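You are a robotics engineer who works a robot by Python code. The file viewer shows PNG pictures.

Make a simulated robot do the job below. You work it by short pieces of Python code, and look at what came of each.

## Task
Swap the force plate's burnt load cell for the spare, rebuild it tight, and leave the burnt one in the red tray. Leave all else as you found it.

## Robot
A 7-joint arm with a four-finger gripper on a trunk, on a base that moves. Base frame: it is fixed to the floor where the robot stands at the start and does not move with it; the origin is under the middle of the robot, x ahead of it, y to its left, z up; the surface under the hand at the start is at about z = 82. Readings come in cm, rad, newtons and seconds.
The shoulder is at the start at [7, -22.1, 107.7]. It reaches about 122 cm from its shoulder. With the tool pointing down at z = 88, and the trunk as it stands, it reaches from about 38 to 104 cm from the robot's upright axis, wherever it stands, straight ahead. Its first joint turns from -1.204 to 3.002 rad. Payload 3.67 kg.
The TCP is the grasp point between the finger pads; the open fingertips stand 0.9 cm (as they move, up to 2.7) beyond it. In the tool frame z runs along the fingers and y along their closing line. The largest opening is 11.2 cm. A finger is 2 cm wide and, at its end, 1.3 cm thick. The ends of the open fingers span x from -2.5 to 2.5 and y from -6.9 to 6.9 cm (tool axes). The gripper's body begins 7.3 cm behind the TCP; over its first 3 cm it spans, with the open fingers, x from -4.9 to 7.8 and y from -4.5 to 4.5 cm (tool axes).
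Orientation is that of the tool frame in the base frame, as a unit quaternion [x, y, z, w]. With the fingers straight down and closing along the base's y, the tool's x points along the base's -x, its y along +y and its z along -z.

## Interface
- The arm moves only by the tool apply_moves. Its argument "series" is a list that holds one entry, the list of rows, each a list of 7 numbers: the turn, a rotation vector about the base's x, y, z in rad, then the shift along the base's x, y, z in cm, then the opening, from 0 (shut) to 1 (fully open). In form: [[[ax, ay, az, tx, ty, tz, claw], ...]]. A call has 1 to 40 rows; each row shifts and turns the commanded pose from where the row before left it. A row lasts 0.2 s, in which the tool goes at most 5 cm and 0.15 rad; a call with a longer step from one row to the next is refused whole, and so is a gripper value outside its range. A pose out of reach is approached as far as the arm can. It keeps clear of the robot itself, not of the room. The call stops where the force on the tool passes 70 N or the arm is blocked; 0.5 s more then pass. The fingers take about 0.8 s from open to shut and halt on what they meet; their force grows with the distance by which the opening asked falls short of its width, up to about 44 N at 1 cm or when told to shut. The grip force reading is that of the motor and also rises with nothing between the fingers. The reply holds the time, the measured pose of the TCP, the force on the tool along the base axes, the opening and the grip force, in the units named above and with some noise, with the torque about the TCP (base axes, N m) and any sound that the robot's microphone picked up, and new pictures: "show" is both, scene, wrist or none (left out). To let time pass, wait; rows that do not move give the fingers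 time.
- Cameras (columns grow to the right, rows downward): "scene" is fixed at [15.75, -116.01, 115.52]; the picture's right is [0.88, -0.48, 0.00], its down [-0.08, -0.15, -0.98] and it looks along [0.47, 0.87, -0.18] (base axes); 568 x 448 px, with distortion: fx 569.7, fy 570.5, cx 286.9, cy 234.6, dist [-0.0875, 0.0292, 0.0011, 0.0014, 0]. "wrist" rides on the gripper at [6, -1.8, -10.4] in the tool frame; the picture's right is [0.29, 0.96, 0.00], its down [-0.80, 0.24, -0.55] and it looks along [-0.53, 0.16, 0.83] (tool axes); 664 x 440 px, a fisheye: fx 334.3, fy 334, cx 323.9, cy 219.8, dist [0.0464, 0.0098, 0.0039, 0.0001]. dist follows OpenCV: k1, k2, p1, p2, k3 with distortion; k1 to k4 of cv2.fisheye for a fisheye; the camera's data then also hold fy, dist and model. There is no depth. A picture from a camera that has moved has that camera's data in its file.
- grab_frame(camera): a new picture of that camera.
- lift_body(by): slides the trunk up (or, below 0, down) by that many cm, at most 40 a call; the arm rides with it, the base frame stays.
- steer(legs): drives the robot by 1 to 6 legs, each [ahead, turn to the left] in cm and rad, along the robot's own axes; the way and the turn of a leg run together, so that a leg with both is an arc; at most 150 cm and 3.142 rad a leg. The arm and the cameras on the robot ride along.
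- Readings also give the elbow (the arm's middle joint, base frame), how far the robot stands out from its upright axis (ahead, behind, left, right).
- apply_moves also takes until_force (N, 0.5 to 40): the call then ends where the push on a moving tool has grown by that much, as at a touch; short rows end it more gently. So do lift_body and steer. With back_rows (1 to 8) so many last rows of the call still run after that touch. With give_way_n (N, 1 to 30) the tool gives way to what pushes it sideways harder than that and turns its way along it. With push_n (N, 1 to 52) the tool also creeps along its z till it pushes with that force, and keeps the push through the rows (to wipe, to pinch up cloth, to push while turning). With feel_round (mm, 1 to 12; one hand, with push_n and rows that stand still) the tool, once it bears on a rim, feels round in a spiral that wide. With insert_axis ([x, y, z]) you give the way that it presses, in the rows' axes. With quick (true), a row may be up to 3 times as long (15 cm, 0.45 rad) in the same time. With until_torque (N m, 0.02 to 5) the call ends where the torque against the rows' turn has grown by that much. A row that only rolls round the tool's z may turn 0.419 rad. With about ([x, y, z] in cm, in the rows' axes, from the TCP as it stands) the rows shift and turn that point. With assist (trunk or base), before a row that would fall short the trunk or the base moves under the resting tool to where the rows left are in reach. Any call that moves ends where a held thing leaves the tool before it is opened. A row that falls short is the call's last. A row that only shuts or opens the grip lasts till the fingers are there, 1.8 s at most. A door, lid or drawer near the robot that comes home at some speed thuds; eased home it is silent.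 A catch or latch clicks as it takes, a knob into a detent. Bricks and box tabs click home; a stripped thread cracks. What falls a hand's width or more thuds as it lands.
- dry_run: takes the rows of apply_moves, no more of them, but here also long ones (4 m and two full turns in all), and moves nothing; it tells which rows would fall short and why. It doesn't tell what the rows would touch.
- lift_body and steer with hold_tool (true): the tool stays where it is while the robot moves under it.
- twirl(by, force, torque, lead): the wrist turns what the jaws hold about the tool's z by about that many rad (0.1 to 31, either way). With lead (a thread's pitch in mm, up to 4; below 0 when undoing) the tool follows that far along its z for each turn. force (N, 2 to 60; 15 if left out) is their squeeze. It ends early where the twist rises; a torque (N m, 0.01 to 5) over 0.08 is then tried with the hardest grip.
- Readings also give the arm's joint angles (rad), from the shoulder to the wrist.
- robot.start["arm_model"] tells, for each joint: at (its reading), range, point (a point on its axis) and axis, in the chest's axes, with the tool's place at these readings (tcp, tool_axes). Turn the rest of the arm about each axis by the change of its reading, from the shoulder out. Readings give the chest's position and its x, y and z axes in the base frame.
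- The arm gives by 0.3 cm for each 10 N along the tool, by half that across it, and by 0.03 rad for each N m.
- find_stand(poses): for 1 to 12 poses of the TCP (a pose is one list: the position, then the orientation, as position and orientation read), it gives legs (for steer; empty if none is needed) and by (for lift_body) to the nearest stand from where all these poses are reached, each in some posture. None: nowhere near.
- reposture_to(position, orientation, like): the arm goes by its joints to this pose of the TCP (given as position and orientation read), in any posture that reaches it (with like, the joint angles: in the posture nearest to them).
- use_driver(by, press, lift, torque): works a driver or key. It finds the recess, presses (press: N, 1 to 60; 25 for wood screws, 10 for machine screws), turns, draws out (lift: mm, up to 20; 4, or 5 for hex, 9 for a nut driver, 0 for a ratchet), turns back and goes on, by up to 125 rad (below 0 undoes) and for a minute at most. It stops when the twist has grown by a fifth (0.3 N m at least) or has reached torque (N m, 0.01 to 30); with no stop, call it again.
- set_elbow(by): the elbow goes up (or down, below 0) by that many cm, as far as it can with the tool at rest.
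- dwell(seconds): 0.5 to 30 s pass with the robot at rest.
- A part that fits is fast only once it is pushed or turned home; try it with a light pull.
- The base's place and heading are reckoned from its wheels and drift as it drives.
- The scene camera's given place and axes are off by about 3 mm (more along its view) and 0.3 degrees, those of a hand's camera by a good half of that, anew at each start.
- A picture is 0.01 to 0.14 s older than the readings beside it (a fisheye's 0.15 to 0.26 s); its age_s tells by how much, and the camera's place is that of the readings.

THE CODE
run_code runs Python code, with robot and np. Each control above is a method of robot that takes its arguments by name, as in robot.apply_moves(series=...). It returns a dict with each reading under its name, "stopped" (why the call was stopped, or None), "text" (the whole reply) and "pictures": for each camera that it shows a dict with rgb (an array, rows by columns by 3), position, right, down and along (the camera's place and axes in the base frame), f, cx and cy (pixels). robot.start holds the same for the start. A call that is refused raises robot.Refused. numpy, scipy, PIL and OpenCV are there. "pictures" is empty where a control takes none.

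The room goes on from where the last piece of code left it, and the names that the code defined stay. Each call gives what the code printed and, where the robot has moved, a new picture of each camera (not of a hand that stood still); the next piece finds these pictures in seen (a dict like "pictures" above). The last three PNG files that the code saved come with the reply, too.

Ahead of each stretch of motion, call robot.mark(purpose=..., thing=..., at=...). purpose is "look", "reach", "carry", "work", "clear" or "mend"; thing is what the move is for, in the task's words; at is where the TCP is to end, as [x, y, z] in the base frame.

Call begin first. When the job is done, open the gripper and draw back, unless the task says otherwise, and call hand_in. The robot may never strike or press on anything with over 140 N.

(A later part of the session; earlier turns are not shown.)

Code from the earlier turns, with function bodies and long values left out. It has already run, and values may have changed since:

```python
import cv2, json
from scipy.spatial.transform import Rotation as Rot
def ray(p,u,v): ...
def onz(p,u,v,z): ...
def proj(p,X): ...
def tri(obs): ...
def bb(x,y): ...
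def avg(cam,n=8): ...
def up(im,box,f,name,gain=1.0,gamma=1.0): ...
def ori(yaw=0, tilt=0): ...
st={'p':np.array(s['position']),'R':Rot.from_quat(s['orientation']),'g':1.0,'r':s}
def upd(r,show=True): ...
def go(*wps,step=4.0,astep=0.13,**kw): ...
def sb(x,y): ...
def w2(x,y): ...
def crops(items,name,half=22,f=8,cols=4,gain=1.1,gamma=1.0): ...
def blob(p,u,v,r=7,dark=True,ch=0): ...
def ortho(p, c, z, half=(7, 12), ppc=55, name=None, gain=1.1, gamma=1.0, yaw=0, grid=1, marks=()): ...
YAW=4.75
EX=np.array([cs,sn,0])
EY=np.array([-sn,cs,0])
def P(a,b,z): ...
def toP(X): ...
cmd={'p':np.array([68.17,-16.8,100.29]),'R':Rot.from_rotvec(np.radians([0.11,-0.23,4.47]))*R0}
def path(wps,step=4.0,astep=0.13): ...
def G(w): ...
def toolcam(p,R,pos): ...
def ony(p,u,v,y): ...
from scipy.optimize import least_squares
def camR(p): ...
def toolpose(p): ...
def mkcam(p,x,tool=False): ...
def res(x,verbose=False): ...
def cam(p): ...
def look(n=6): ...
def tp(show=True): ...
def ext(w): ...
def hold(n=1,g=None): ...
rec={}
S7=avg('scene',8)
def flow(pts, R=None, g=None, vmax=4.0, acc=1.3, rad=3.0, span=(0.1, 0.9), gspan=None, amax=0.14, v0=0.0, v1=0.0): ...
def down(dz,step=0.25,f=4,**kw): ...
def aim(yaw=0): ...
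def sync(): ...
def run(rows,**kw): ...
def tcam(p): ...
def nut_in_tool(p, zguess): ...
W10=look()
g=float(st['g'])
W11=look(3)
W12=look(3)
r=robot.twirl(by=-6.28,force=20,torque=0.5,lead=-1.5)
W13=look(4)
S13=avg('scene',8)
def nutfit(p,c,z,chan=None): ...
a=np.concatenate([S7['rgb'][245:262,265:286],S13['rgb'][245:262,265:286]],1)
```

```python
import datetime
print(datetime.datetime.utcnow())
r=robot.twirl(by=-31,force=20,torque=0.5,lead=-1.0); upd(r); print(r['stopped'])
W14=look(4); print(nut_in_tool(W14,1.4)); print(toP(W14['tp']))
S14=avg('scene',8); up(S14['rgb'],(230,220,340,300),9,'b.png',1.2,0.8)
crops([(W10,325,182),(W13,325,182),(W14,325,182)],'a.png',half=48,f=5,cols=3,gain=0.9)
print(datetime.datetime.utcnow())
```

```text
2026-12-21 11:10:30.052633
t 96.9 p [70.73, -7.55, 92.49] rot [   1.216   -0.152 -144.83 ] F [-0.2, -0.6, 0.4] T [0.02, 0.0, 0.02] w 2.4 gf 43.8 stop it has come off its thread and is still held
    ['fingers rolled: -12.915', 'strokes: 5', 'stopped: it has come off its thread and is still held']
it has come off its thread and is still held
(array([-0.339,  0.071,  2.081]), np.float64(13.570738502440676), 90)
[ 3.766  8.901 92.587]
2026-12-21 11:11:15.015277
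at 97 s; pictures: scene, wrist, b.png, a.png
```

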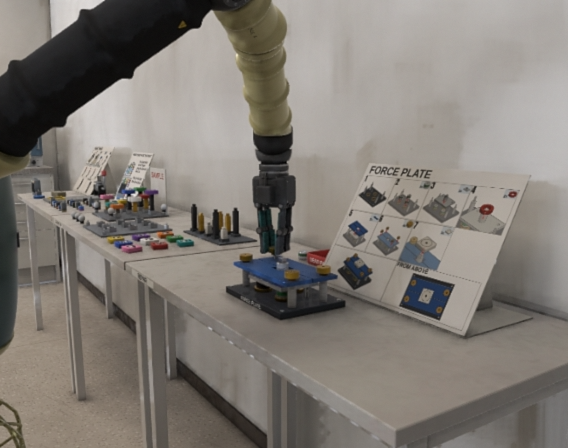

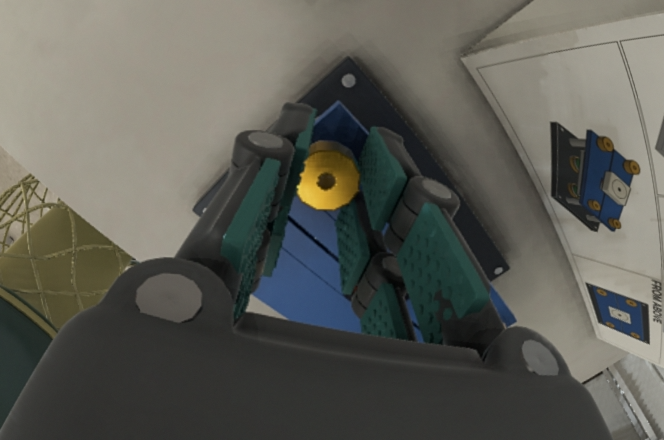

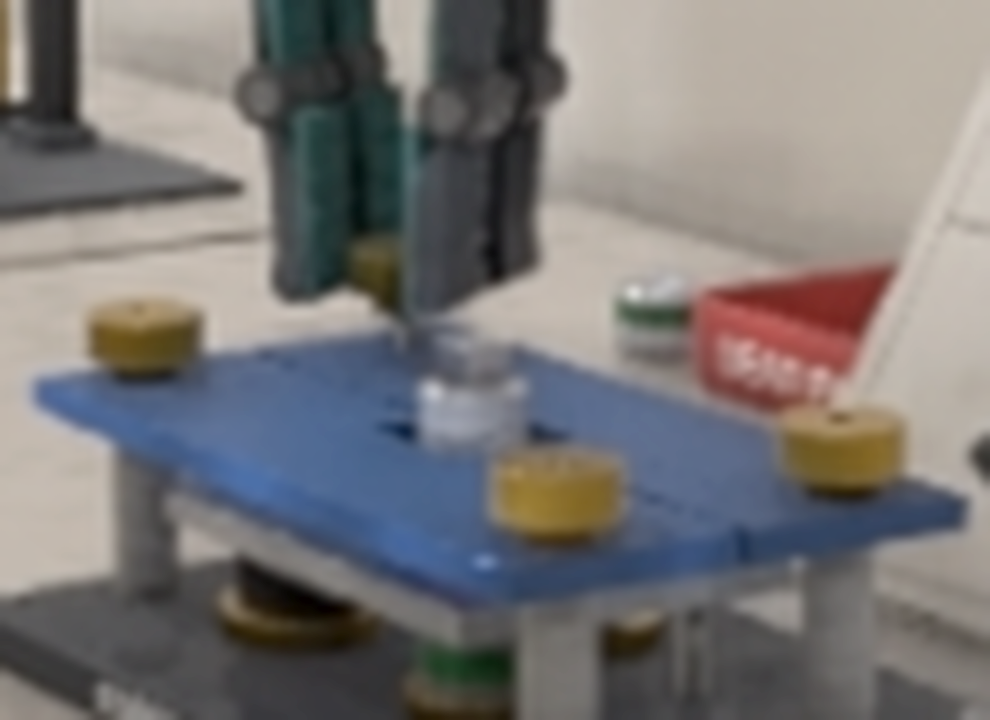

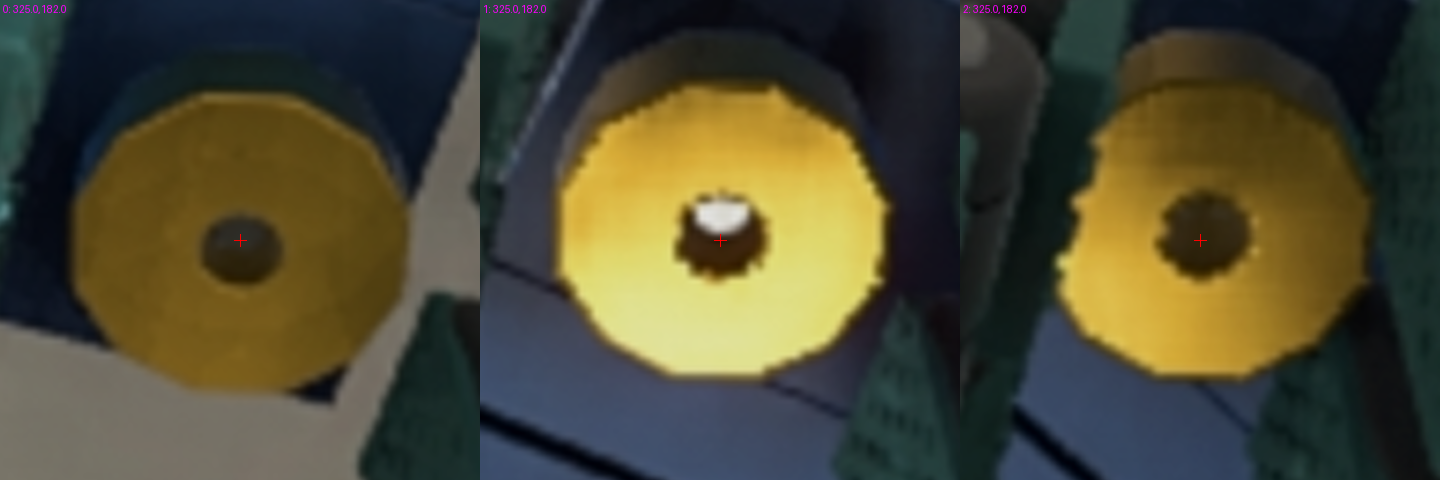

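```python
def yawof(R):
    x=-R.apply([1,0,0]); return (np.degrees(np.arctan2(x[1],x[0]))-YAW+130)%360-130
def tiltof(R): return np.degrees(np.array([R.apply([0,0,1])@EX,R.apply([0,0,1])@EY]))
def resync():
    a,R=tp(False); cmd['p']=0.5*(a+st['p']); cmd['R']=Rot.concatenate([R,st['R']]).mean(); print('yaw',yawof(cmd['R']),'tilt',tiltof(cmd['R']),toP(cmd['p']))
resync(); st['g']=G(1.4)
robot.mark(purpose='carry',thing='back left thumb nut',at=list(P(3.6,17.5,85)))
p=cmd['p']
rows=path([(p+[0,0,1.4],None,None,0.7)])
run(rows)
p=cmd['p']
run(flow([p+[0,0,1.2],P(3.6,17.5,p[2]+1.2),P(3.6,17.5,85.9)],R=aim(100),span=(0.0,0.95),rad=3,amax=0.145))
down(1.4,f=3)
W15=look(4); print(nut_in_tool(W15,1.4))
```

```text
yaw 210.44092601250628 tilt [0.947 0.057] [ 3.716  8.814 92.539]
t 97.7 p [70.9, -7.46, 94.05] rot [   1.217   -0.152 -144.939] F [-0.3, 0.0, 0.1] T [-0.01, 0.02, 0.03] w 2.4 gf 43.6 stop None
    ["joints allow a turn about the tool's z of: [4.014, -0.349]"]
    plate axes [ 3.842  8.802 94.05 ] off cmd [ 0.127 -0.001  0.111] [ 0.034  0.03  -0.131]
t 101.1 p [69.69, 1.13, 86.0] rot [  0.132  -0.    104.863] F [-0.2, 0.2, -0.9] T [-0.01, -0.01, 0.0] w 2.4 gf 44.0 stop None
    ["joints allow a turn about the tool's z of: [1.396, -2.443]"]
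    plate axes [ 3.348 17.463 86.   ] off cmd [-0.248 -0.058  0.1  ] [0.07  0.091 0.113]
t 102.6 p [69.83, 1.16, 85.3] rot [  0.132  -0.    104.954] F [-0.1, -0.3, 1.4] T [0.01, -0.02, -0.03] w 2.4 gf 44.0 stop stopped in row 5: the force on the tool changed by as much as was asked; the commanded pose now lies on the row's line, as far along as the tool got
    ["joints allow a turn about the tool's z of: [1.396, -2.443]", "stopped in row 5: the force on the tool changed by as much as was asked; the commanded pose now lies on the row's line, as far along as the tool got"]
    plate axes [ 3.49  17.481 85.3  ] off cmd [-0.108 -0.028  0.   ] [0.07  0.091 0.204]
(array([-0.014,  0.012,  1.509]), np.float64(-13.63545701388287), 96)
at 103 s; pictures: scene, wrist
```

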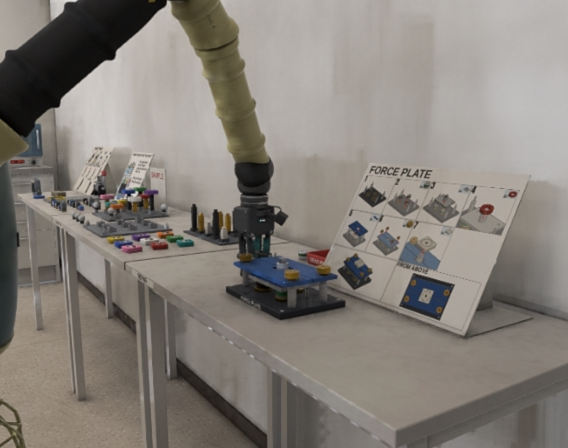

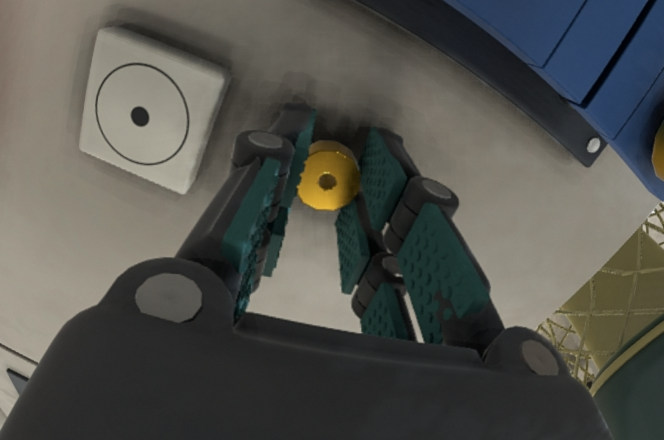

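```python
NUT=dict(BL=(3.6,8.8),FL=(-3.6,8.8),FR=(-3.6,-8.8),BR=(3.6,-8.8))
LONG=dict(BL='back left thumb nut',FL='front left thumb nut',FR='front right thumb nut',BR='back right thumb nut')
rec['BL_table']=dict(cmd=cmd['p'].copy(),R=cmd['R'],meas=st['p'].copy())
robot.mark(purpose='clear',thing=LONG['BL'],at=list(P(3.6,17.5,90)))
run(hold(1,G(3.7)))
robot.mark(purpose='reach',thing=LONG['FL'],at=list(P(-3.6,8.8,91.8)))
run(flow([cmd['p']+[0,0,10],P(-3.6,8.8,95.3),P(-3.6,8.8,93.5)],R=aim(0),span=(0.15,0.95),rad=3,amax=0.145))
W16=look(4); print(nut_in_tool(W16,3.3))
up(W16['rgb'],(0,0,664,440),2,'a.png',1.1)
```

```text
t 103.2 p [69.85, 1.14, 85.27] rot [  0.132  -0.    104.954] F [0.0, 0.2, 0.9] T [-0.01, 0.03, -0.01] w 3.68 gf 0.0 stop None
    ['mean force: [-0.44, -0.05, 0.9]', "joints allow a turn about the tool's z of: [1.396, -2.443]"]
    plate axes [ 3.508 17.459 85.27 ] off cmd [-0.088 -0.048 -0.03 ] [0.07  0.091 0.204]
t 106.9 p [63.54, -8.14, 93.46] rot [-0.115  0.     4.815] F [-0.2, 0.0, -0.3] T [-0.04, -0.01, -0.02] w 3.68 gf 0.1 stop None
    ["joints allow a turn about the tool's z of: [0.349, -4.189]"]
    plate axes [-3.549  8.734 93.46 ] off cmd [ 0.056 -0.062 -0.04 ] [-0.115 -0.005  0.065]
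(array([-0.065,  0.134,  3.003]), np.float64(14.444475901014094), 120)
at 107 s; pictures: scene, wrist, a.png
```

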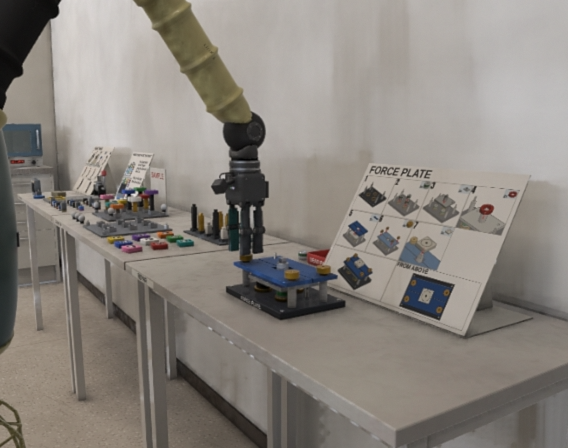

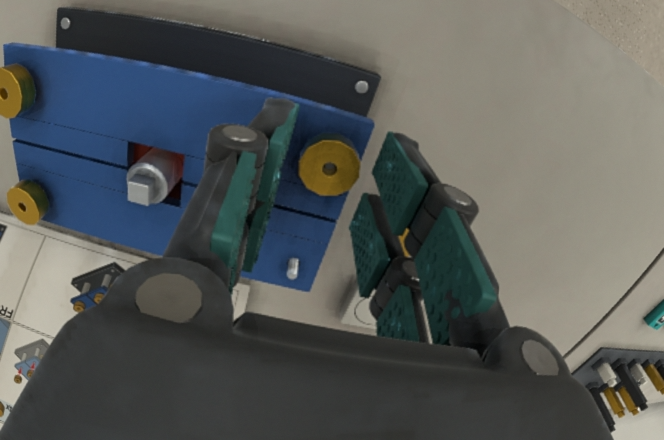

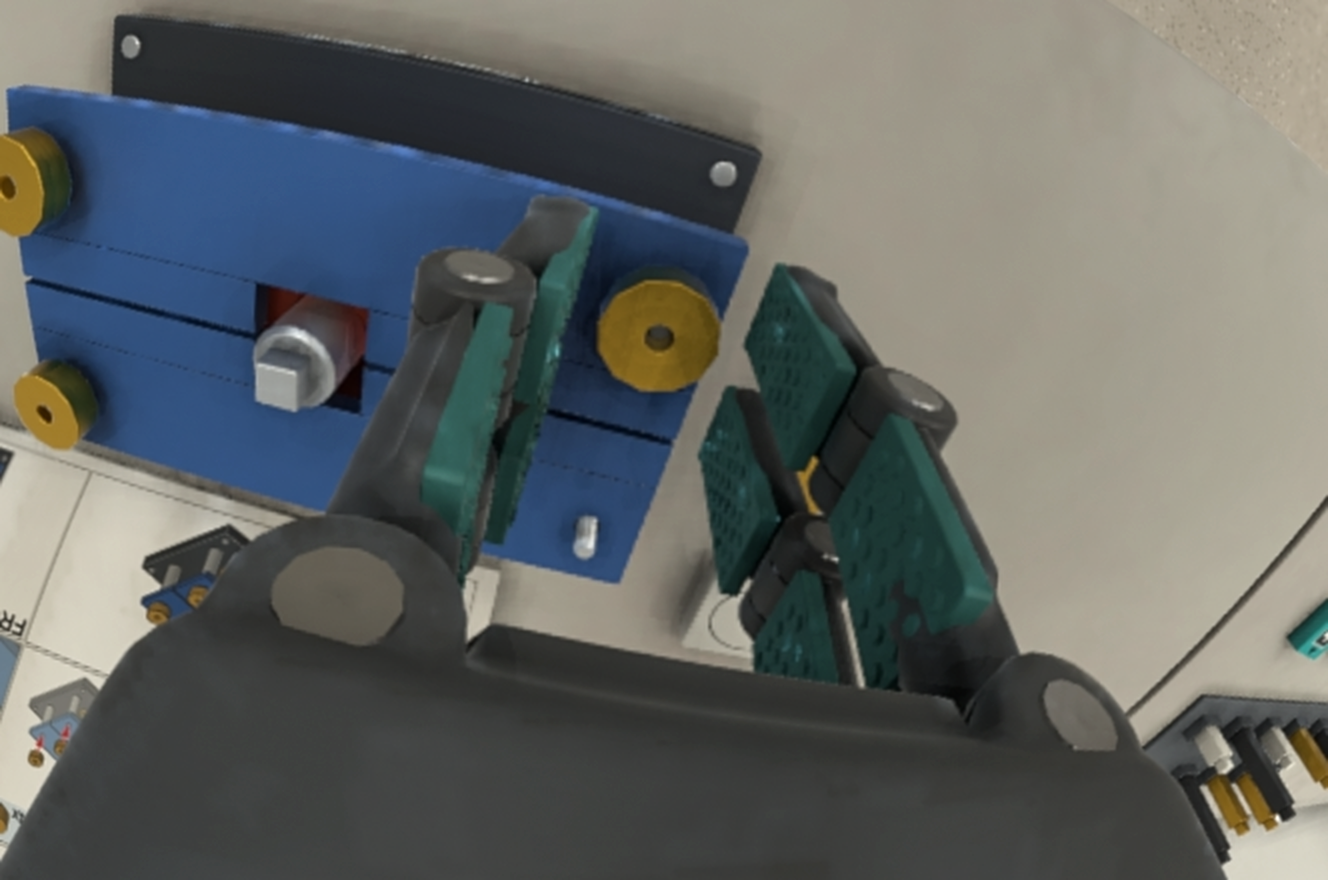

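```python
GC=np.array([0.05,-0.05])   # middle of the four fingers, in the camera's tool axes
def centre_on(X,depth,**kw):
    d=cmd['R'].apply([X[0]-GC[0],X[1]-GC[1],X[2]-depth]); return run(flow([cmd['p']+d],vmax=1.2,**kw))
c,r_,ph,k=nutfit(tcam(W16),(0,0),3.1); print(c,r_)
centre_on(c,1.4)
W17=look(4); print(nut_in_tool(W17,1.4), nutfit(tcam(W17),(0,0),1.4))
crops([(W16,293,266)],'a.png',half=24,f=16,gain=1.0)
```

```text
[-0.106  0.148  3.1  ] 1.3612929592272667
t 107.9 p [63.59, -8.06, 91.72] rot [-0.115  0.     4.815] F [0.4, 1.1, 0.8] T [0.0, 0.0, 0.01] w 3.68 gf 0.1 stop None
    ["joints allow a turn about the tool's z of: [0.349, -4.189]"]
    plate axes [-3.492  8.809 91.72 ] off cmd [-0.032 -0.192 -0.08 ] [-0.115 -0.005  0.065]
(array([ 0.075, -0.009,  1.524]), np.float64(-14.044332824818532), 120) (array([ 0.133, -0.028,  1.4  ]), np.float64(1.338383932286051), np.float64(10.964186516627926), 120)
at 108 s; pictures: scene, wrist, a.png
```

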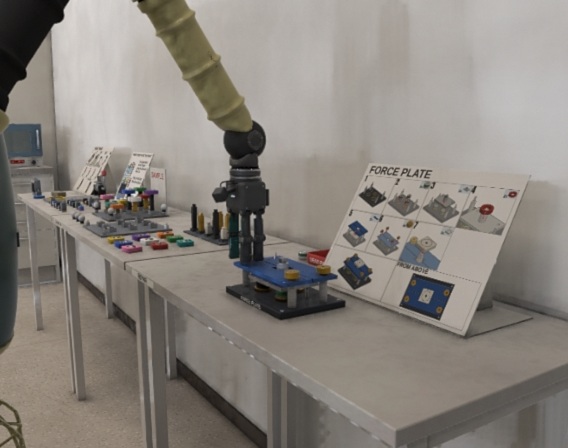

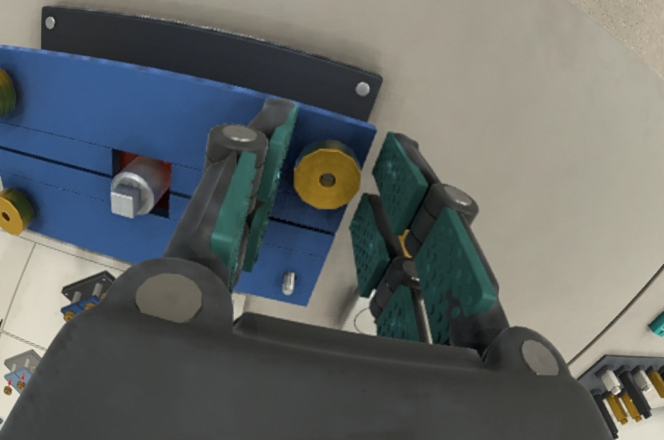

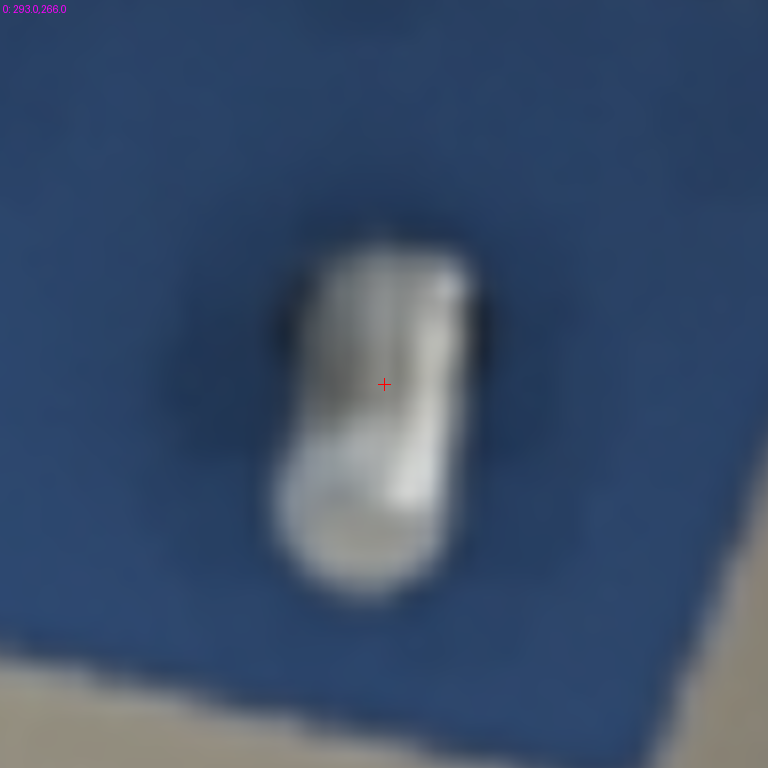

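```python
rec['FL_seat']=dict(cmd=cmd['p'].copy(),meas=st['p'].copy())
robot.mark(purpose='work',thing=LONG['FL'],at=list(cmd['p']+[0,0,0.6]))
r=robot.twirl(by=-25,force=20,torque=0.5,lead=-1.0); upd(r)
resync(); st['g']=G(1.4)
W18=look(4); print(nut_in_tool(W18,1.4)); print(r['joint angles'])
```

```text
t 176.3 p [63.57, -8.17, 92.56] rot [   0.146    0.146 -134.716] F [0.9, -0.5, -0.5] T [0.01, 0.0, 0.01] w 2.39 gf 43.7 stop it has come off its thread and is still held
    ['fingers rolled: -19.548', 'strokes: 7', 'stopped: it has come off its thread and is still held']
yaw 220.53705841441342 tilt [0.111 0.122] [-3.455  8.727 92.526]
(array([-0.268,  0.053,  1.95 ]), np.float64(13.993729653236272), 89)
[2.36, 0.471, 0.747, 2.04, -1.03, -0.984, -2.826]
at 176 s; pictures: scene, wrist
```

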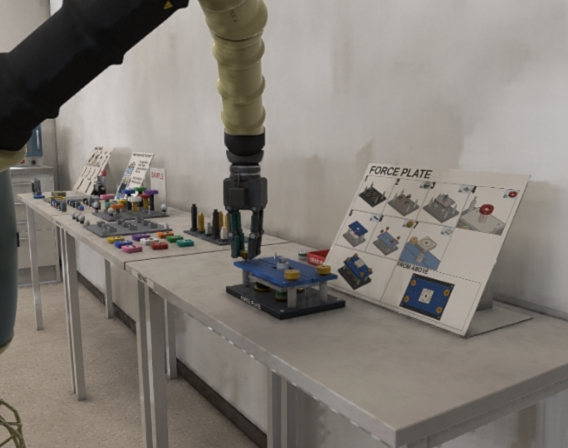

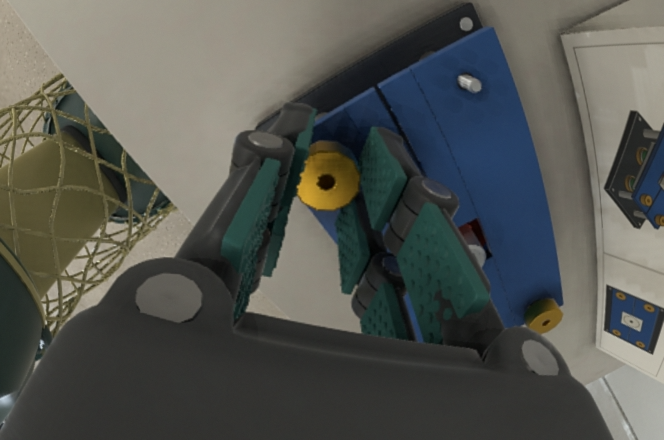

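```python
def park_nut(n,a,b,yaw):
    robot.mark(purpose='carry',thing=LONG[n],at=list(P(a,b,85.3)))
    p=cmd['p'].copy()
    rows=path([(p+[0,0,1.4],None,None,0.7)])
    cmd['p']=p+[0,0,1.4]
    rows+=flow([p+[0,0,2.6],P(a,b,p[2]+2.6),P(a,b,85.9)],R=aim(yaw),span=(0.0,0.95),rad=3,amax=0.145,v0=0.7)
    cmd['p']=p
    run(rows)
    r=down(1.3,f=3)
    rec[n+'_table']=dict(cmd=cmd['p'].copy(),R=cmd['R'],meas=st['p'].copy())
    return r
r=park_nut('FL',-3.6,17.5,110)
assert r['stopped']
robot.mark(purpose='clear',thing=LONG['FL'],at=list(P(-3.6,17.5,90)))
run(hold(1,G(3.7)))
robot.mark(purpose='reach',thing=LONG['FR'],at=list(P(-3.6,-8.8,91.8)))
run(flow([cmd['p']+[0,0,11],P(-3.6,-8.8,96.3),P(-3.6,-8.8,93.5)],R=aim(0),span=(0.15,0.95),rad=4,amax=0.145))
W19=look(4); print(nut_in_tool(W19,3.2), nutfit(tcam(W19),(0,0),3.2))
```

```text
t 180.2 p [62.75, 0.7, 85.84] rot [  0.273  -0.    114.908] F [0.2, 0.0, -0.8] T [-0.01, 0.0, -0.01] w 2.39 gf 43.9 stop None
    ["joints allow a turn about the tool's z of: [1.222, -2.269]"]
    plate axes [-3.604 17.609 85.84 ] off cmd [-0.013  0.108 -0.06 ] [0.124 0.193 0.158]
t 181.8 p [62.75, 0.61, 85.11] rot [  0.136  -0.136 114.908] F [0.2, -0.7, 1.2] T [-0.02, -0.03, -0.01] w 2.39 gf 43.9 stop stopped in row 6: the force on the tool changed by as much as was asked; the commanded pose now lies on the row's line, as far along as the tool got
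    ["joints allow a turn about the tool's z of: [1.222, -2.269]", "stopped in row 6: the force on the tool changed by as much as was asked; the commanded pose now lies on the row's line, as far along as the tool got"]
    plate axes [-3.612 17.519 85.11 ] off cmd [-0.013  0.018  0.   ] [0.158 0.035 0.158]
t 182.4 p [62.7, 0.67, 85.18] rot [  0.136  -0.136 114.908] F [-0.5, -0.3, 0.2] T [-0.04, 0.01, 0.01] w 3.7 gf 0.0 stop None
    ['mean force: [0.03, 0.33, 0.44]', "joints allow a turn about the tool's z of: [1.222, -2.269]"]
    plate axes [-3.657 17.583 85.18 ] off cmd [-0.063  0.078  0.07 ] [0.158 0.035 0.158]
t 186.6 p [64.95, -25.83, 93.7] rot [0.  0.  4.7] F [0.0, -0.2, 0.3] T [0.01, 0.0, 0.01] w 3.7 gf 0.0 stop None
    ["joints allow a turn about the tool's z of: [1.047, -3.84]"]
    plate axes [-3.609 -9.012 93.7  ] off cmd [ 0.009 -0.212  0.2  ] [ 0.   -0.   -0.05]
(array([0.058, 0.015, 3.035]), np.float64(14.150917254727513), 120) (array([-0.011,  0.038,  3.2  ]), np.float64(1.3694380283519512), np.float64(9.533209190158864), 120)
at 187 s; pictures: scene, wrist
```

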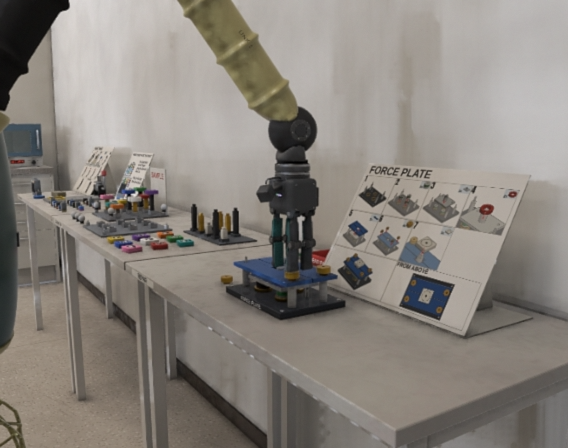

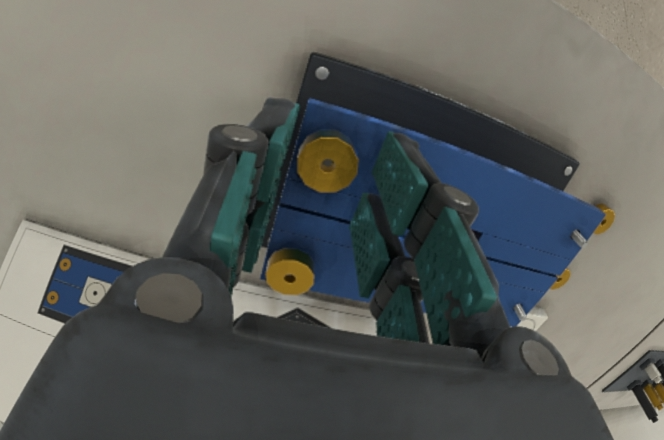

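```python
c,r_,ph,k=nutfit(tcam(W19),(0,0),3.13)
centre_on(c,1.4)
W20=look(4); X,_,_=nut_in_tool(W20,1.4); c,_,_,_=nutfit(tcam(W20),(0,0),1.4); print(X,c)
assert np.linalg.norm(c[:2]-GC)<0.16
rec['FR_seat']=dict(cmd=cmd['p'].copy(),meas=st['p'].copy())
robot.mark(purpose='work',thing=LONG['FR'],at=list(cmd['p']+[0,0,0.6]))
r=robot.twirl(by=-25,force=20,torque=0.5,lead=-1.0); upd(r)
resync(); st['g']=G(1.4); print(r['joint angles'])
```

```text
t 187.6 p [64.91, -25.66, 91.79] rot [0.  0.  4.7] F [0.2, 0.3, -1.5] T [0.0, -0.01, 0.01] w 3.7 gf 0.1 stop None
    ["joints allow a turn about the tool's z of: [1.047, -3.84]"]
    plate axes [-3.634 -8.839 91.79 ] off cmd [-0.057 -0.123  0.02 ] [ 0.   -0.   -0.05]
[ 0.051 -0.103  1.434] [ 0.068 -0.108  1.4  ]
t 253.0 p [64.96, -25.75, 92.61] rot [   0.316   -0.947 -153.51 ] F [-0.4, 0.3, -0.6] T [-0.01, -0.01, 0.0] w 2.35 gf 43.5 stop it has come off its thread and is still held
    ['fingers rolled: -19.199', 'strokes: 7', 'stopped: it has come off its thread and is still held']
yaw 201.67865547405682 tilt [ 0.263 -0.679] [-3.572 -8.879 92.606]
[2.522, 0.651, 0.459, 2.047, -1.028, -0.974, -2.796]
at 253 s; pictures: scene, wrist
```

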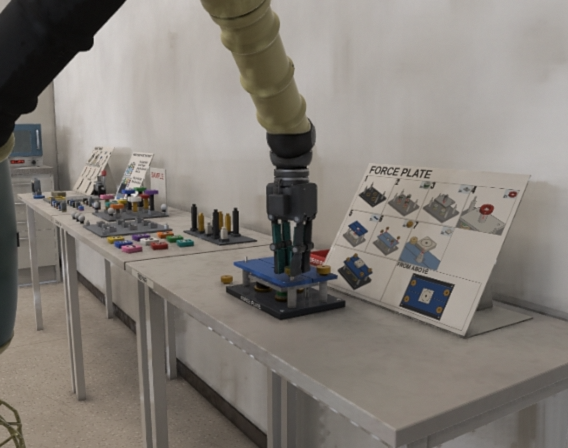

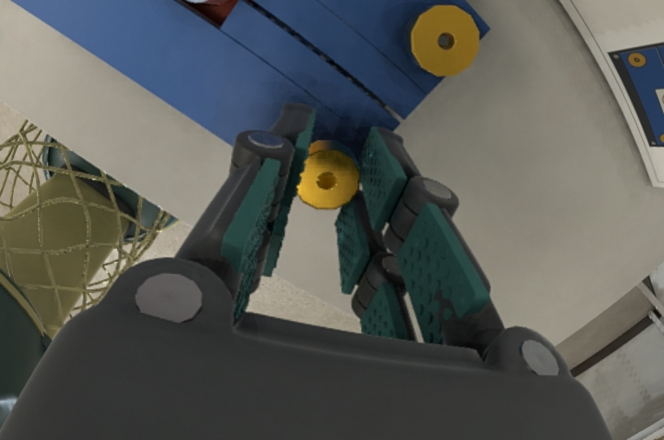

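```python
r=park_nut('FR',-3.6,-17.5,95)
assert r['stopped']
robot.mark(purpose='clear',thing=LONG['FR'],at=list(P(-3.6,-17.5,90)))
run(hold(1,G(3.7)))
robot.mark(purpose='reach',thing=LONG['BR'],at=list(P(3.6,-8.8,91.8)))
run(flow([cmd['p']+[0,0,10],P(3.6,-8.8,95.2),P(3.6,-8.8,93.5)],R=aim(0),span=(0.15,0.95),rad=3,amax=0.145))
W21=look(4); print(nut_in_tool(W21,3.2), nutfit(tcam(W21),(0,0),3.15))
```

```text
t 256.7 p [65.77, -34.12, 86.2] rot [-0.     0.261 99.816] F [0.1, 0.3, -1.3] T [0.0, -0.04, 0.0] w 2.35 gf 43.9 stop None
    ["joints allow a turn about the tool's z of: [3.84, -1.92]"]
    plate axes [ -3.478 -17.342  86.2  ] off cmd [0.108 0.168 0.3  ] [-0.175  0.148  0.067]
t 258.2 p [65.64, -34.14, 85.3] rot [-0.     0.261 99.978] F [-0.5, 0.7, 1.0] T [0.03, -0.03, -0.04] w 2.35 gf 43.8 stop stopped in row 5: the force on the tool changed by as much as was asked; the commanded pose now lies on the row's line, as far along as the tool got
    ["joints allow a turn about the tool's z of: [3.84, -1.92]", "stopped in row 5: the force on the tool changed by as much as was asked; the commanded pose now lies on the row's line, as far along as the tool got"]
    plate axes [ -3.609 -17.351  85.3  ] off cmd [-0.022  0.148  0.   ] [-0.175  0.148  0.228]
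t 258.9 p [65.73, -34.2, 85.27] rot [-0.     0.261 99.978] F [-0.5, 0.9, -0.1] T [0.03, 0.01, 0.01] w 3.69 gf 0.1 stop None
    ['mean force: [-0.01, 0.27, 0.43]', "joints allow a turn about the tool's z of: [3.84, -1.92]"]
    plate axes [ -3.524 -17.418  85.27 ] off cmd [ 0.068  0.088 -0.03 ] [-0.175  0.148  0.228]
t 262.3 p [72.22, -25.0, 93.28] rot [0.    0.    4.815] F [-0.4, -0.6, -0.4] T [0.03, -0.03, 0.0] w 3.69 gf 0.1 stop None
    ["joints allow a turn about the tool's z of: [1.047, -3.665]"]
    plate axes [ 3.705 -8.787 93.28 ] off cmd [ 0.104  0.022 -0.22 ] [-0.    -0.     0.065]
(array([ 0.068, -0.23 ,  2.991]), np.float64(-13.642813048142244), 120) (array([-0.  , -0.21,  3.15]), np.float64(1.3674749746398962), np.float64(11.6152684169383), 120)
at 262 s; pictures: scene, wrist
```

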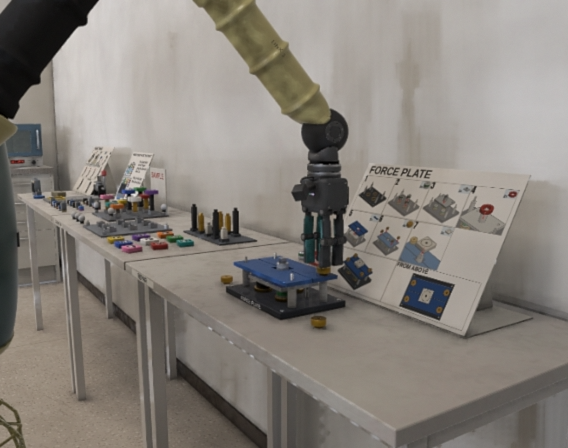

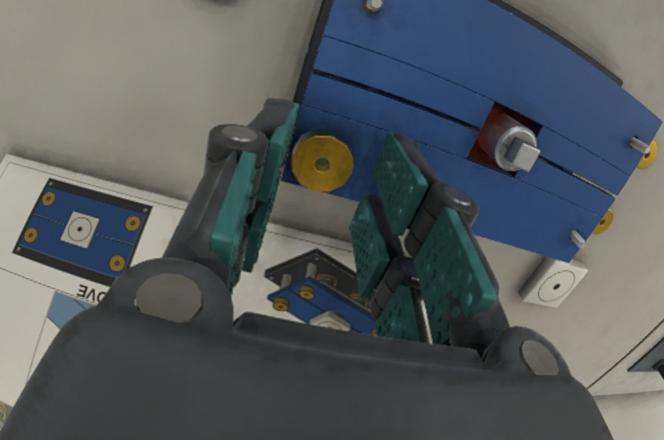

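```python
c,r_,ph,k=nutfit(tcam(W21),(0,0),3.07)
centre_on(c,1.4)
W22=look(4); X,_,_=nut_in_tool(W22,1.4); c,_,_,_=nutfit(tcam(W22),(0,0),1.4); print(X,c)
assert np.linalg.norm(c[:2]-GC)<0.16
rec['BR_seat']=dict(cmd=cmd['p'].copy(),meas=st['p'].copy())
robot.mark(purpose='work',thing=LONG['BR'],at=list(cmd['p']+[0,0,0.6]))
r=robot.twirl(by=-25,force=20,torque=0.5,lead=-1.0); upd(r)
resync(); st['g']=G(1.4); print(r['joint angles'])
```

```text
t 263.3 p [72.02, -25.14, 91.64] rot [0.    0.    4.815] F [-0.8, 0.3, 0.0] T [0.03, 0.0, -0.03] w 3.69 gf 0.1 stop None
    ["joints allow a turn about the tool's z of: [1.222, -3.665]"]
    plate axes [ 3.494 -8.91  91.64 ] off cmd [-0.127  0.049 -0.19 ] [-0.    -0.     0.065]
[ 0.114 -0.     0.994] [-0.09   0.068  1.4  ]
Traceback (most recent call last):
  File "code33", line 5, in <module>
    assert np.linalg.norm(c[:2]-GC)<0.16
           ^^^^^^^^^^^^^^^^^^^^^^^^^^^^^
AssertionError
at 263 s; pictures: scene, wrist
```

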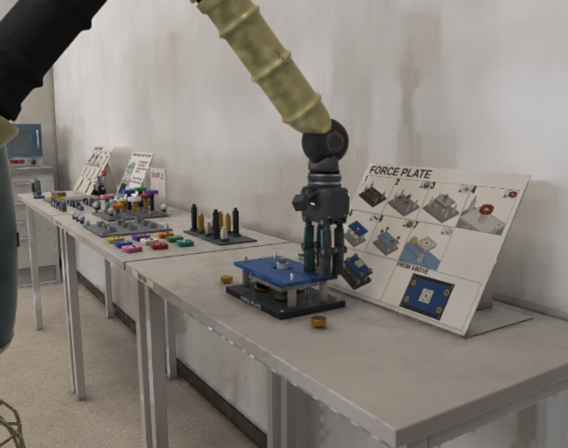

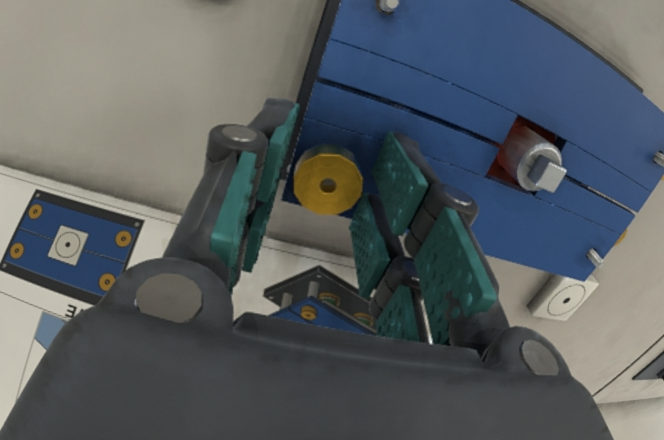

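```python
print(nutfit(tcam(W22),(0,0),1.18))
rec['BR_seat']=dict(cmd=cmd['p'].copy(),meas=st['p'].copy())
robot.mark(purpose='work',thing=LONG['BR'],at=list(cmd['p']+[0,0,0.6]))
r=robot.twirl(by=-25,force=20,torque=0.5,lead=-1.0); upd(r)
resync(); st['g']=G(1.4); print(r['joint angles'])
assert 'come off' in (r['stopped'] or '')
r=park_nut('BR',3.6,-17.5,95)
```

```text
(array([0.021, 0.032, 1.18 ]), np.float64(1.3721046254354177), np.float64(11.139609594222932), 120)
t 334.2 p [72.08, -25.12, 92.01] rot [   1.323   -0.827 -163.668] F [0.1, 0.7, 0.3] T [-0.03, -0.02, 0.02] w 3.57 gf 0.1 stop None
    ['mean force: [0.47, 0.05, -0.2]', 'fingers rolled: -19.024', 'strokes: 7']
yaw 191.6395189826888 tilt [ 0.926 -0.53 ] [ 3.592 -8.856 91.966]
[2.424, 0.588, 0.496, 1.878, -0.976, -0.979, -2.704]
Traceback (most recent call last):
  File "code34", line 7, in <module>
    assert 'come off' in (r['stopped'] or '')
           ^^^^^^^^^^^^^^^^^^^^^^^^^^^^^^^^^^
AssertionError
at 334 s; pictures: scene, wrist
```

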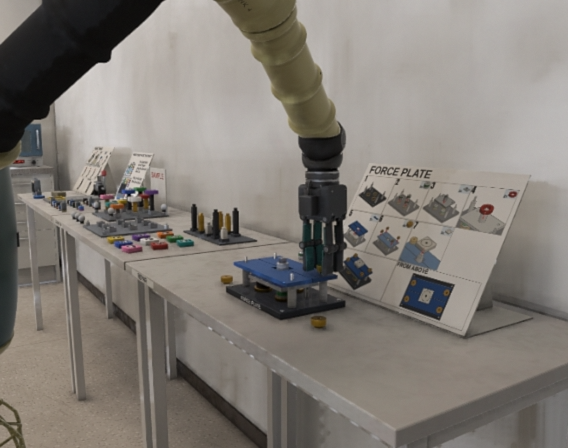

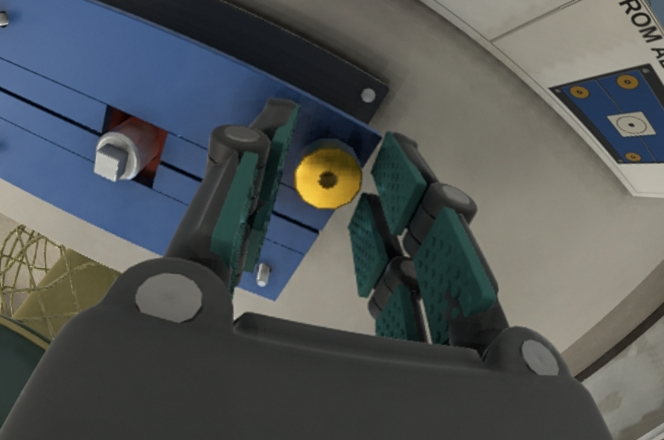

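```python
r=robot.twirl(by=-6.3,force=20,torque=0.5,lead=-1.0); upd(r)
resync(); st['g']=G(1.4); print(r['joint angles'])
assert 'come off' in (r['stopped'] or '')
r=park_nut('BR',3.6,-17.5,95)
```

```text
t 351.4 p [72.27, -25.19, 92.15] rot [-0.232 -0.348 30.741] F [0.0, -1.0, -0.4] T [-0.01, -0.01, 0.04] w 3.57 gf 0.0 stop the twist at the wrist rose to the torque asked for
    ['mean force: [0.02, 0.14, 0.0]', 'fingers rolled: -0.192', 'strokes: 2', 'stopped: the twist at the wrist rose to the torque asked for']
yaw 25.94590013042466 tilt [ 0.449 -0.116] [ 3.73  -8.981 92.113]
[2.557, 0.075, 0.003, 1.869, -0.105, -0.679, -0.494]
Traceback (most recent call last):
  File "code35", line 4, in <module>
    assert 'come off' in (r['stopped'] or '')
           ^^^^^^^^^^^^^^^^^^^^^^^^^^^^^^^^^^
AssertionError
at 351 s; pictures: scene, wrist
```

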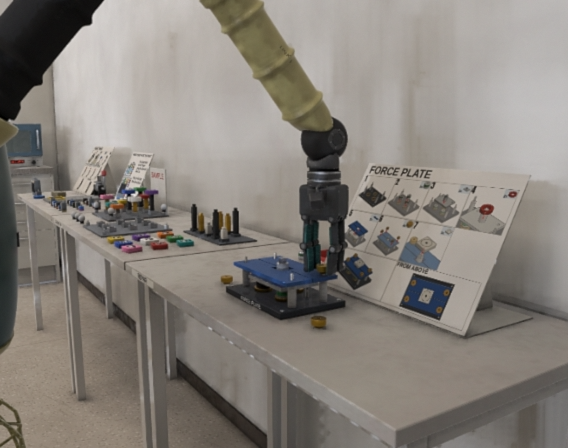

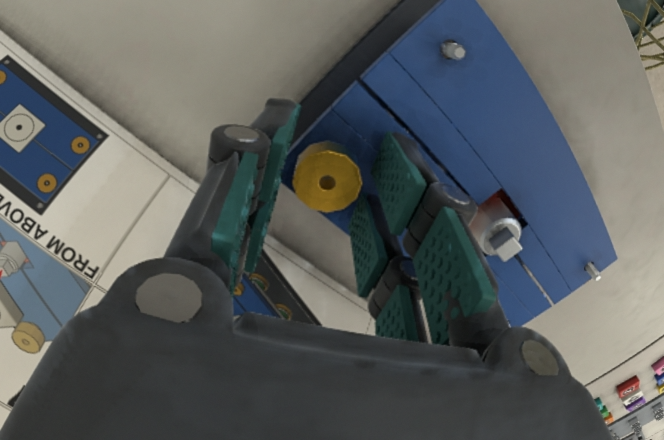

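```python
print(r['text'])
W23=look(8); print(nut_in_tool(W23,1.4), nutfit(tcam(W23),(0,0),1.3))
crops([(W22,327,183),(W23,327,183)],'a.png',half=55,f=6,cols=2,gain=1.3)
S23=avg('scene',12); up(S23['rgb'],(290,245,350,300),16,'b.png',1.3,0.8)
up(W23['rgb'],(0,0,664,440),2,'c.png',1.2)
```

```text
t: 351.4
position: [72.27, -25.19, 92.15]
orientation: [-0.265, 0.964, -0.002, 0.003]
contact_force: [0.0, -1.0, -0.4]
mean force: [0.02, 0.14, 0.0]
ft_torque: [-0.01, -0.01, 0.04]
gripper_width: 3.57
gripper_force: 0.0
joint angles: [2.557, 0.075, 0.003, 1.869, -0.105, -0.679, -0.494]
elbow: [38.73, -26.14, 149.06]
trunk travel left (down, up): [-52.6, 31.4]
robot x, y, heading: [-0.11, 0.0, -0.002]
stands out: [77.7, 28.0, 30.0, 32.3]
chest position: [-0.04, 0.03, 107.82]
chest axes: [[1.0, 0.0, -0.0002], [0.0, 1.0, 0.0003], [0.0002, -0.0003, 1.0]]
fingers rolled: -0.192
strokes: 2
stopped: the twist at the wrist rose to the torque asked for
(array([ 0.105, -0.011,  1.254]), np.float64(-1.27849544553081), 120) (array([ 0.084, -0.005,  1.3  ]), np.float64(1.357374047599232), np.float64(-6.010898607751173), 120)
at 351 s; pictures: a.png, b.png, c.png
```

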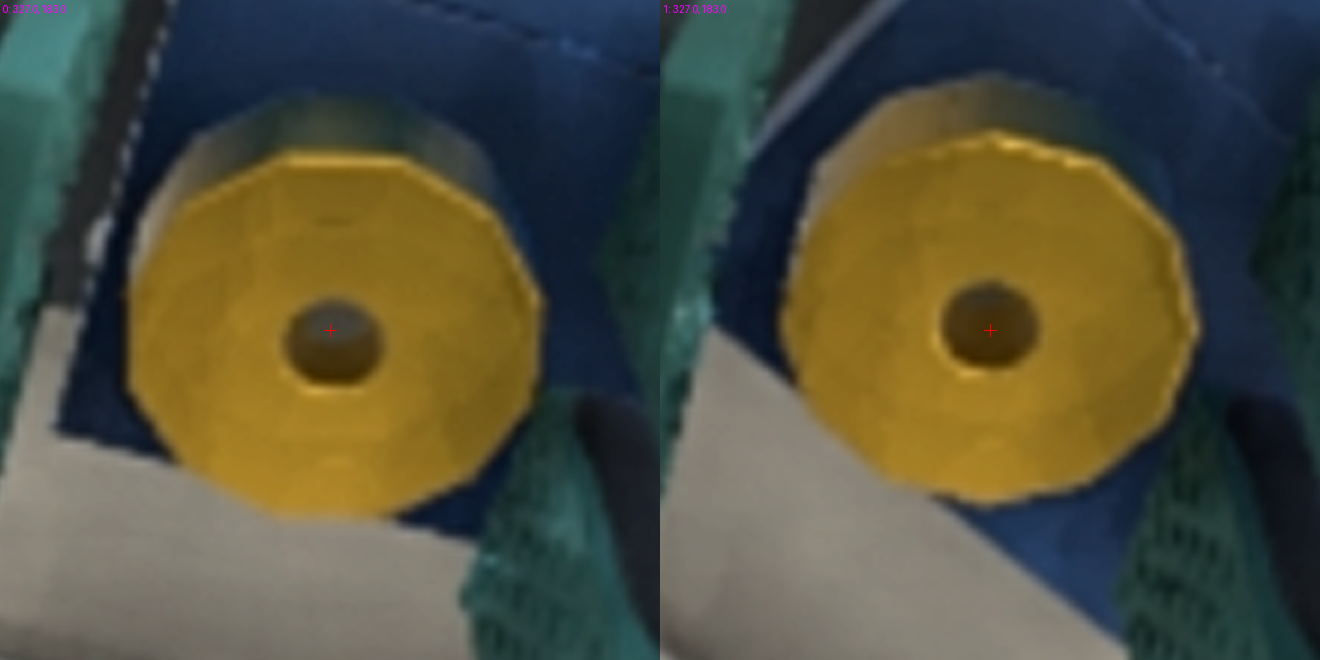

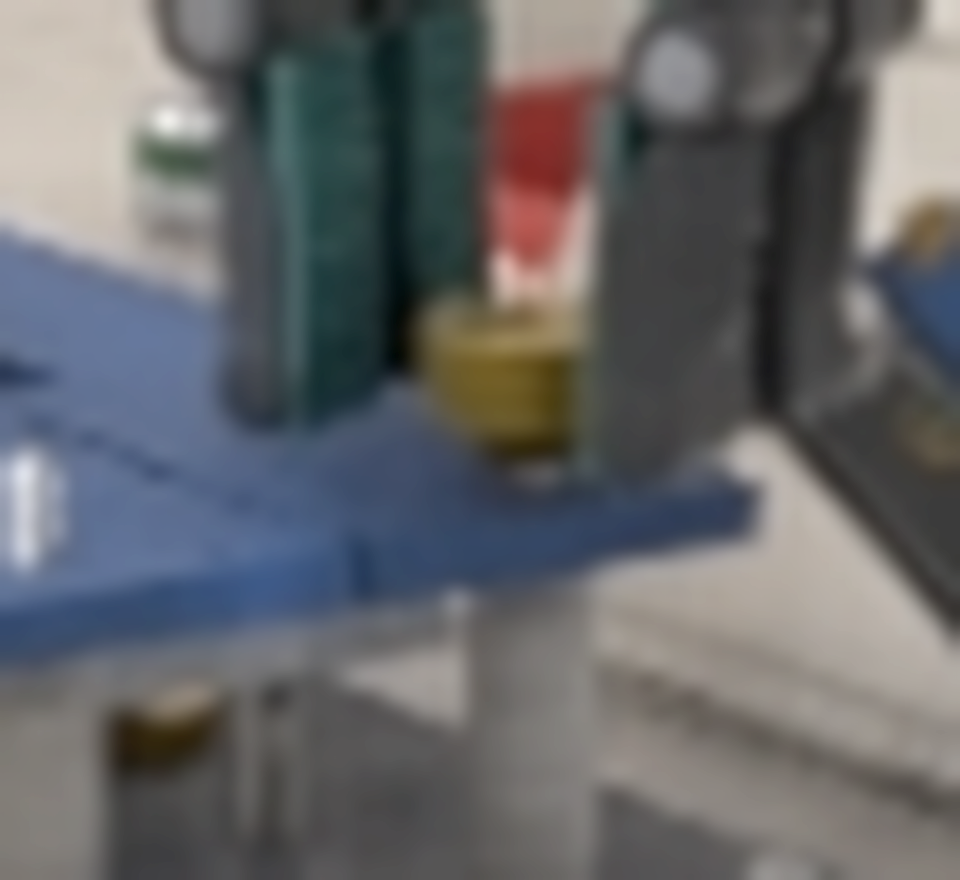

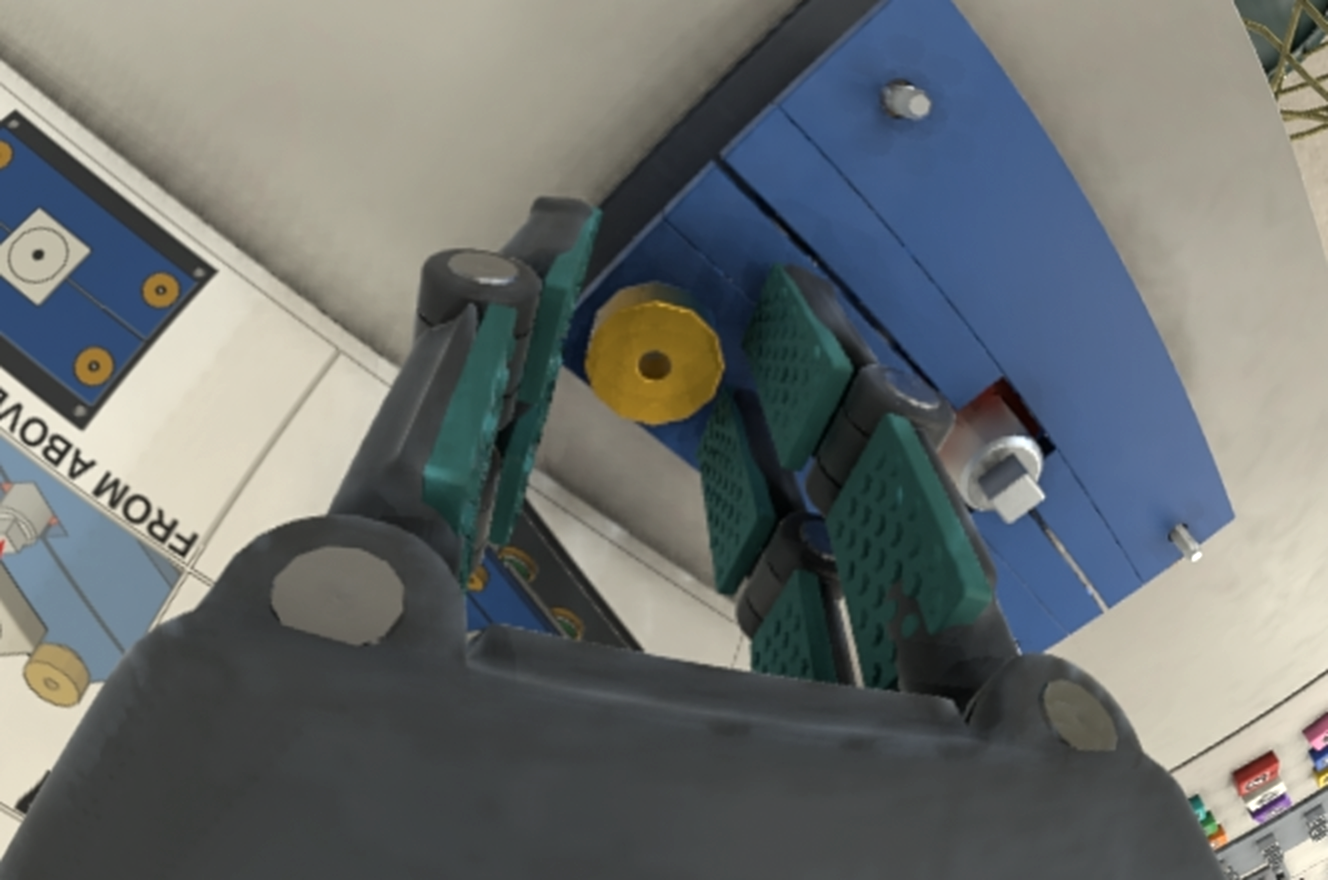

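```python
robot.mark(purpose='work',thing=LONG['BR'],at=list(cmd['p']+[0,0,1.4]))
st['g']=G(3.57)
run(hold(1,G(1.8)))
g=float(st['g'])
r=run([[0,0,0,0,0,0.1,g]]*6,until_force=6)
W24=look(4); print(nut_in_tool(W24,1.4), nutfit(tcam(W24),(0,0),1.3))
```

```text
t 352.0 p [72.13, -25.18, 92.1] rot [-0.348 -0.464 30.631] F [0.0, 1.2, 1.3] T [0.02, 0.0, -0.11] w 2.46 gf 26.9 stop None
    ['mean force: [0.33, 0.15, -0.1]', "joints allow a turn about the tool's z of: [1.571, -3.316]"]
    plate axes [ 3.6   -8.959 92.1  ] off cmd [-0.131  0.011 -0.013] [-0.131 -0.076 -0.065]
t 353.4 p [72.16, -25.21, 92.1] rot [-0.116 -0.464 30.741] F [-0.9, 0.2, 1.3] T [-0.01, 0.02, -0.04] w 2.46 gf 26.2 stop stopped in row 4: the force on the tool changed by as much as was asked; the commanded pose now lies on the row's line, as far along as the tool got
    ["joints allow a turn about the tool's z of: [1.571, -3.316]", "stopped in row 4: the force on the tool changed by as much as was asked; the commanded pose now lies on the row's line, as far along as the tool got"]
    plate axes [ 3.628 -8.991 92.1  ] off cmd [-0.101 -0.019  0.   ] [ 0.089 -0.015  0.047]
(array([ 0.089, -0.055,  1.298]), np.float64(-3.9523862752834233), 120) (array([ 0.088, -0.054,  1.3  ]), np.float64(1.3519695955447735), np.float64(-8.698595529053641), 120)
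at 353 s; pictures: scene, wrist
```

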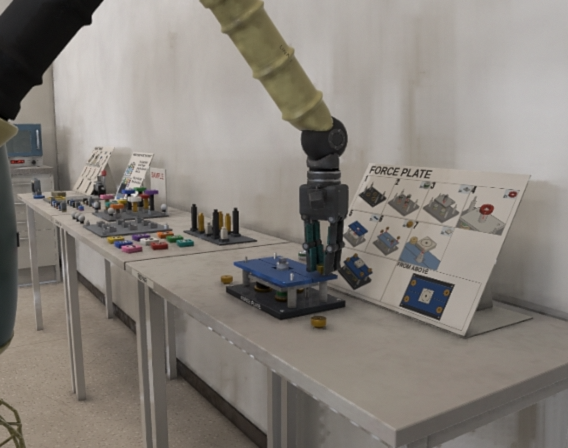

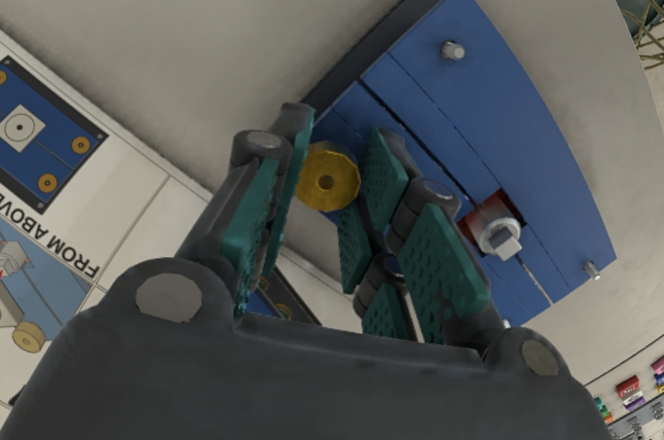

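```python
r=run([[0,0,0.05,0,0,0.004,g]]*10,until_torque=0.25)
W25=look(4); print(nut_in_tool(W25,1.4))
```

```text
t 355.6 p [72.15, -25.15, 92.1] rot [-0.479 -0.479 59.077] F [-0.6, -1.0, 1.5] T [-0.07, 0.01, -0.02] w 2.46 gf 26.4 stop None
    ["joints allow a turn about the tool's z of: [2.094, -2.793]"]
    plate axes [ 3.623 -8.931 92.1  ] off cmd [-0.111  0.041 -0.04 ] [-0.32  -0.186 -0.267]
(array([ 0.107, -0.048,  1.282]), np.float64(-2.265874487116477), 120)
at 356 s; pictures: scene, wrist
```

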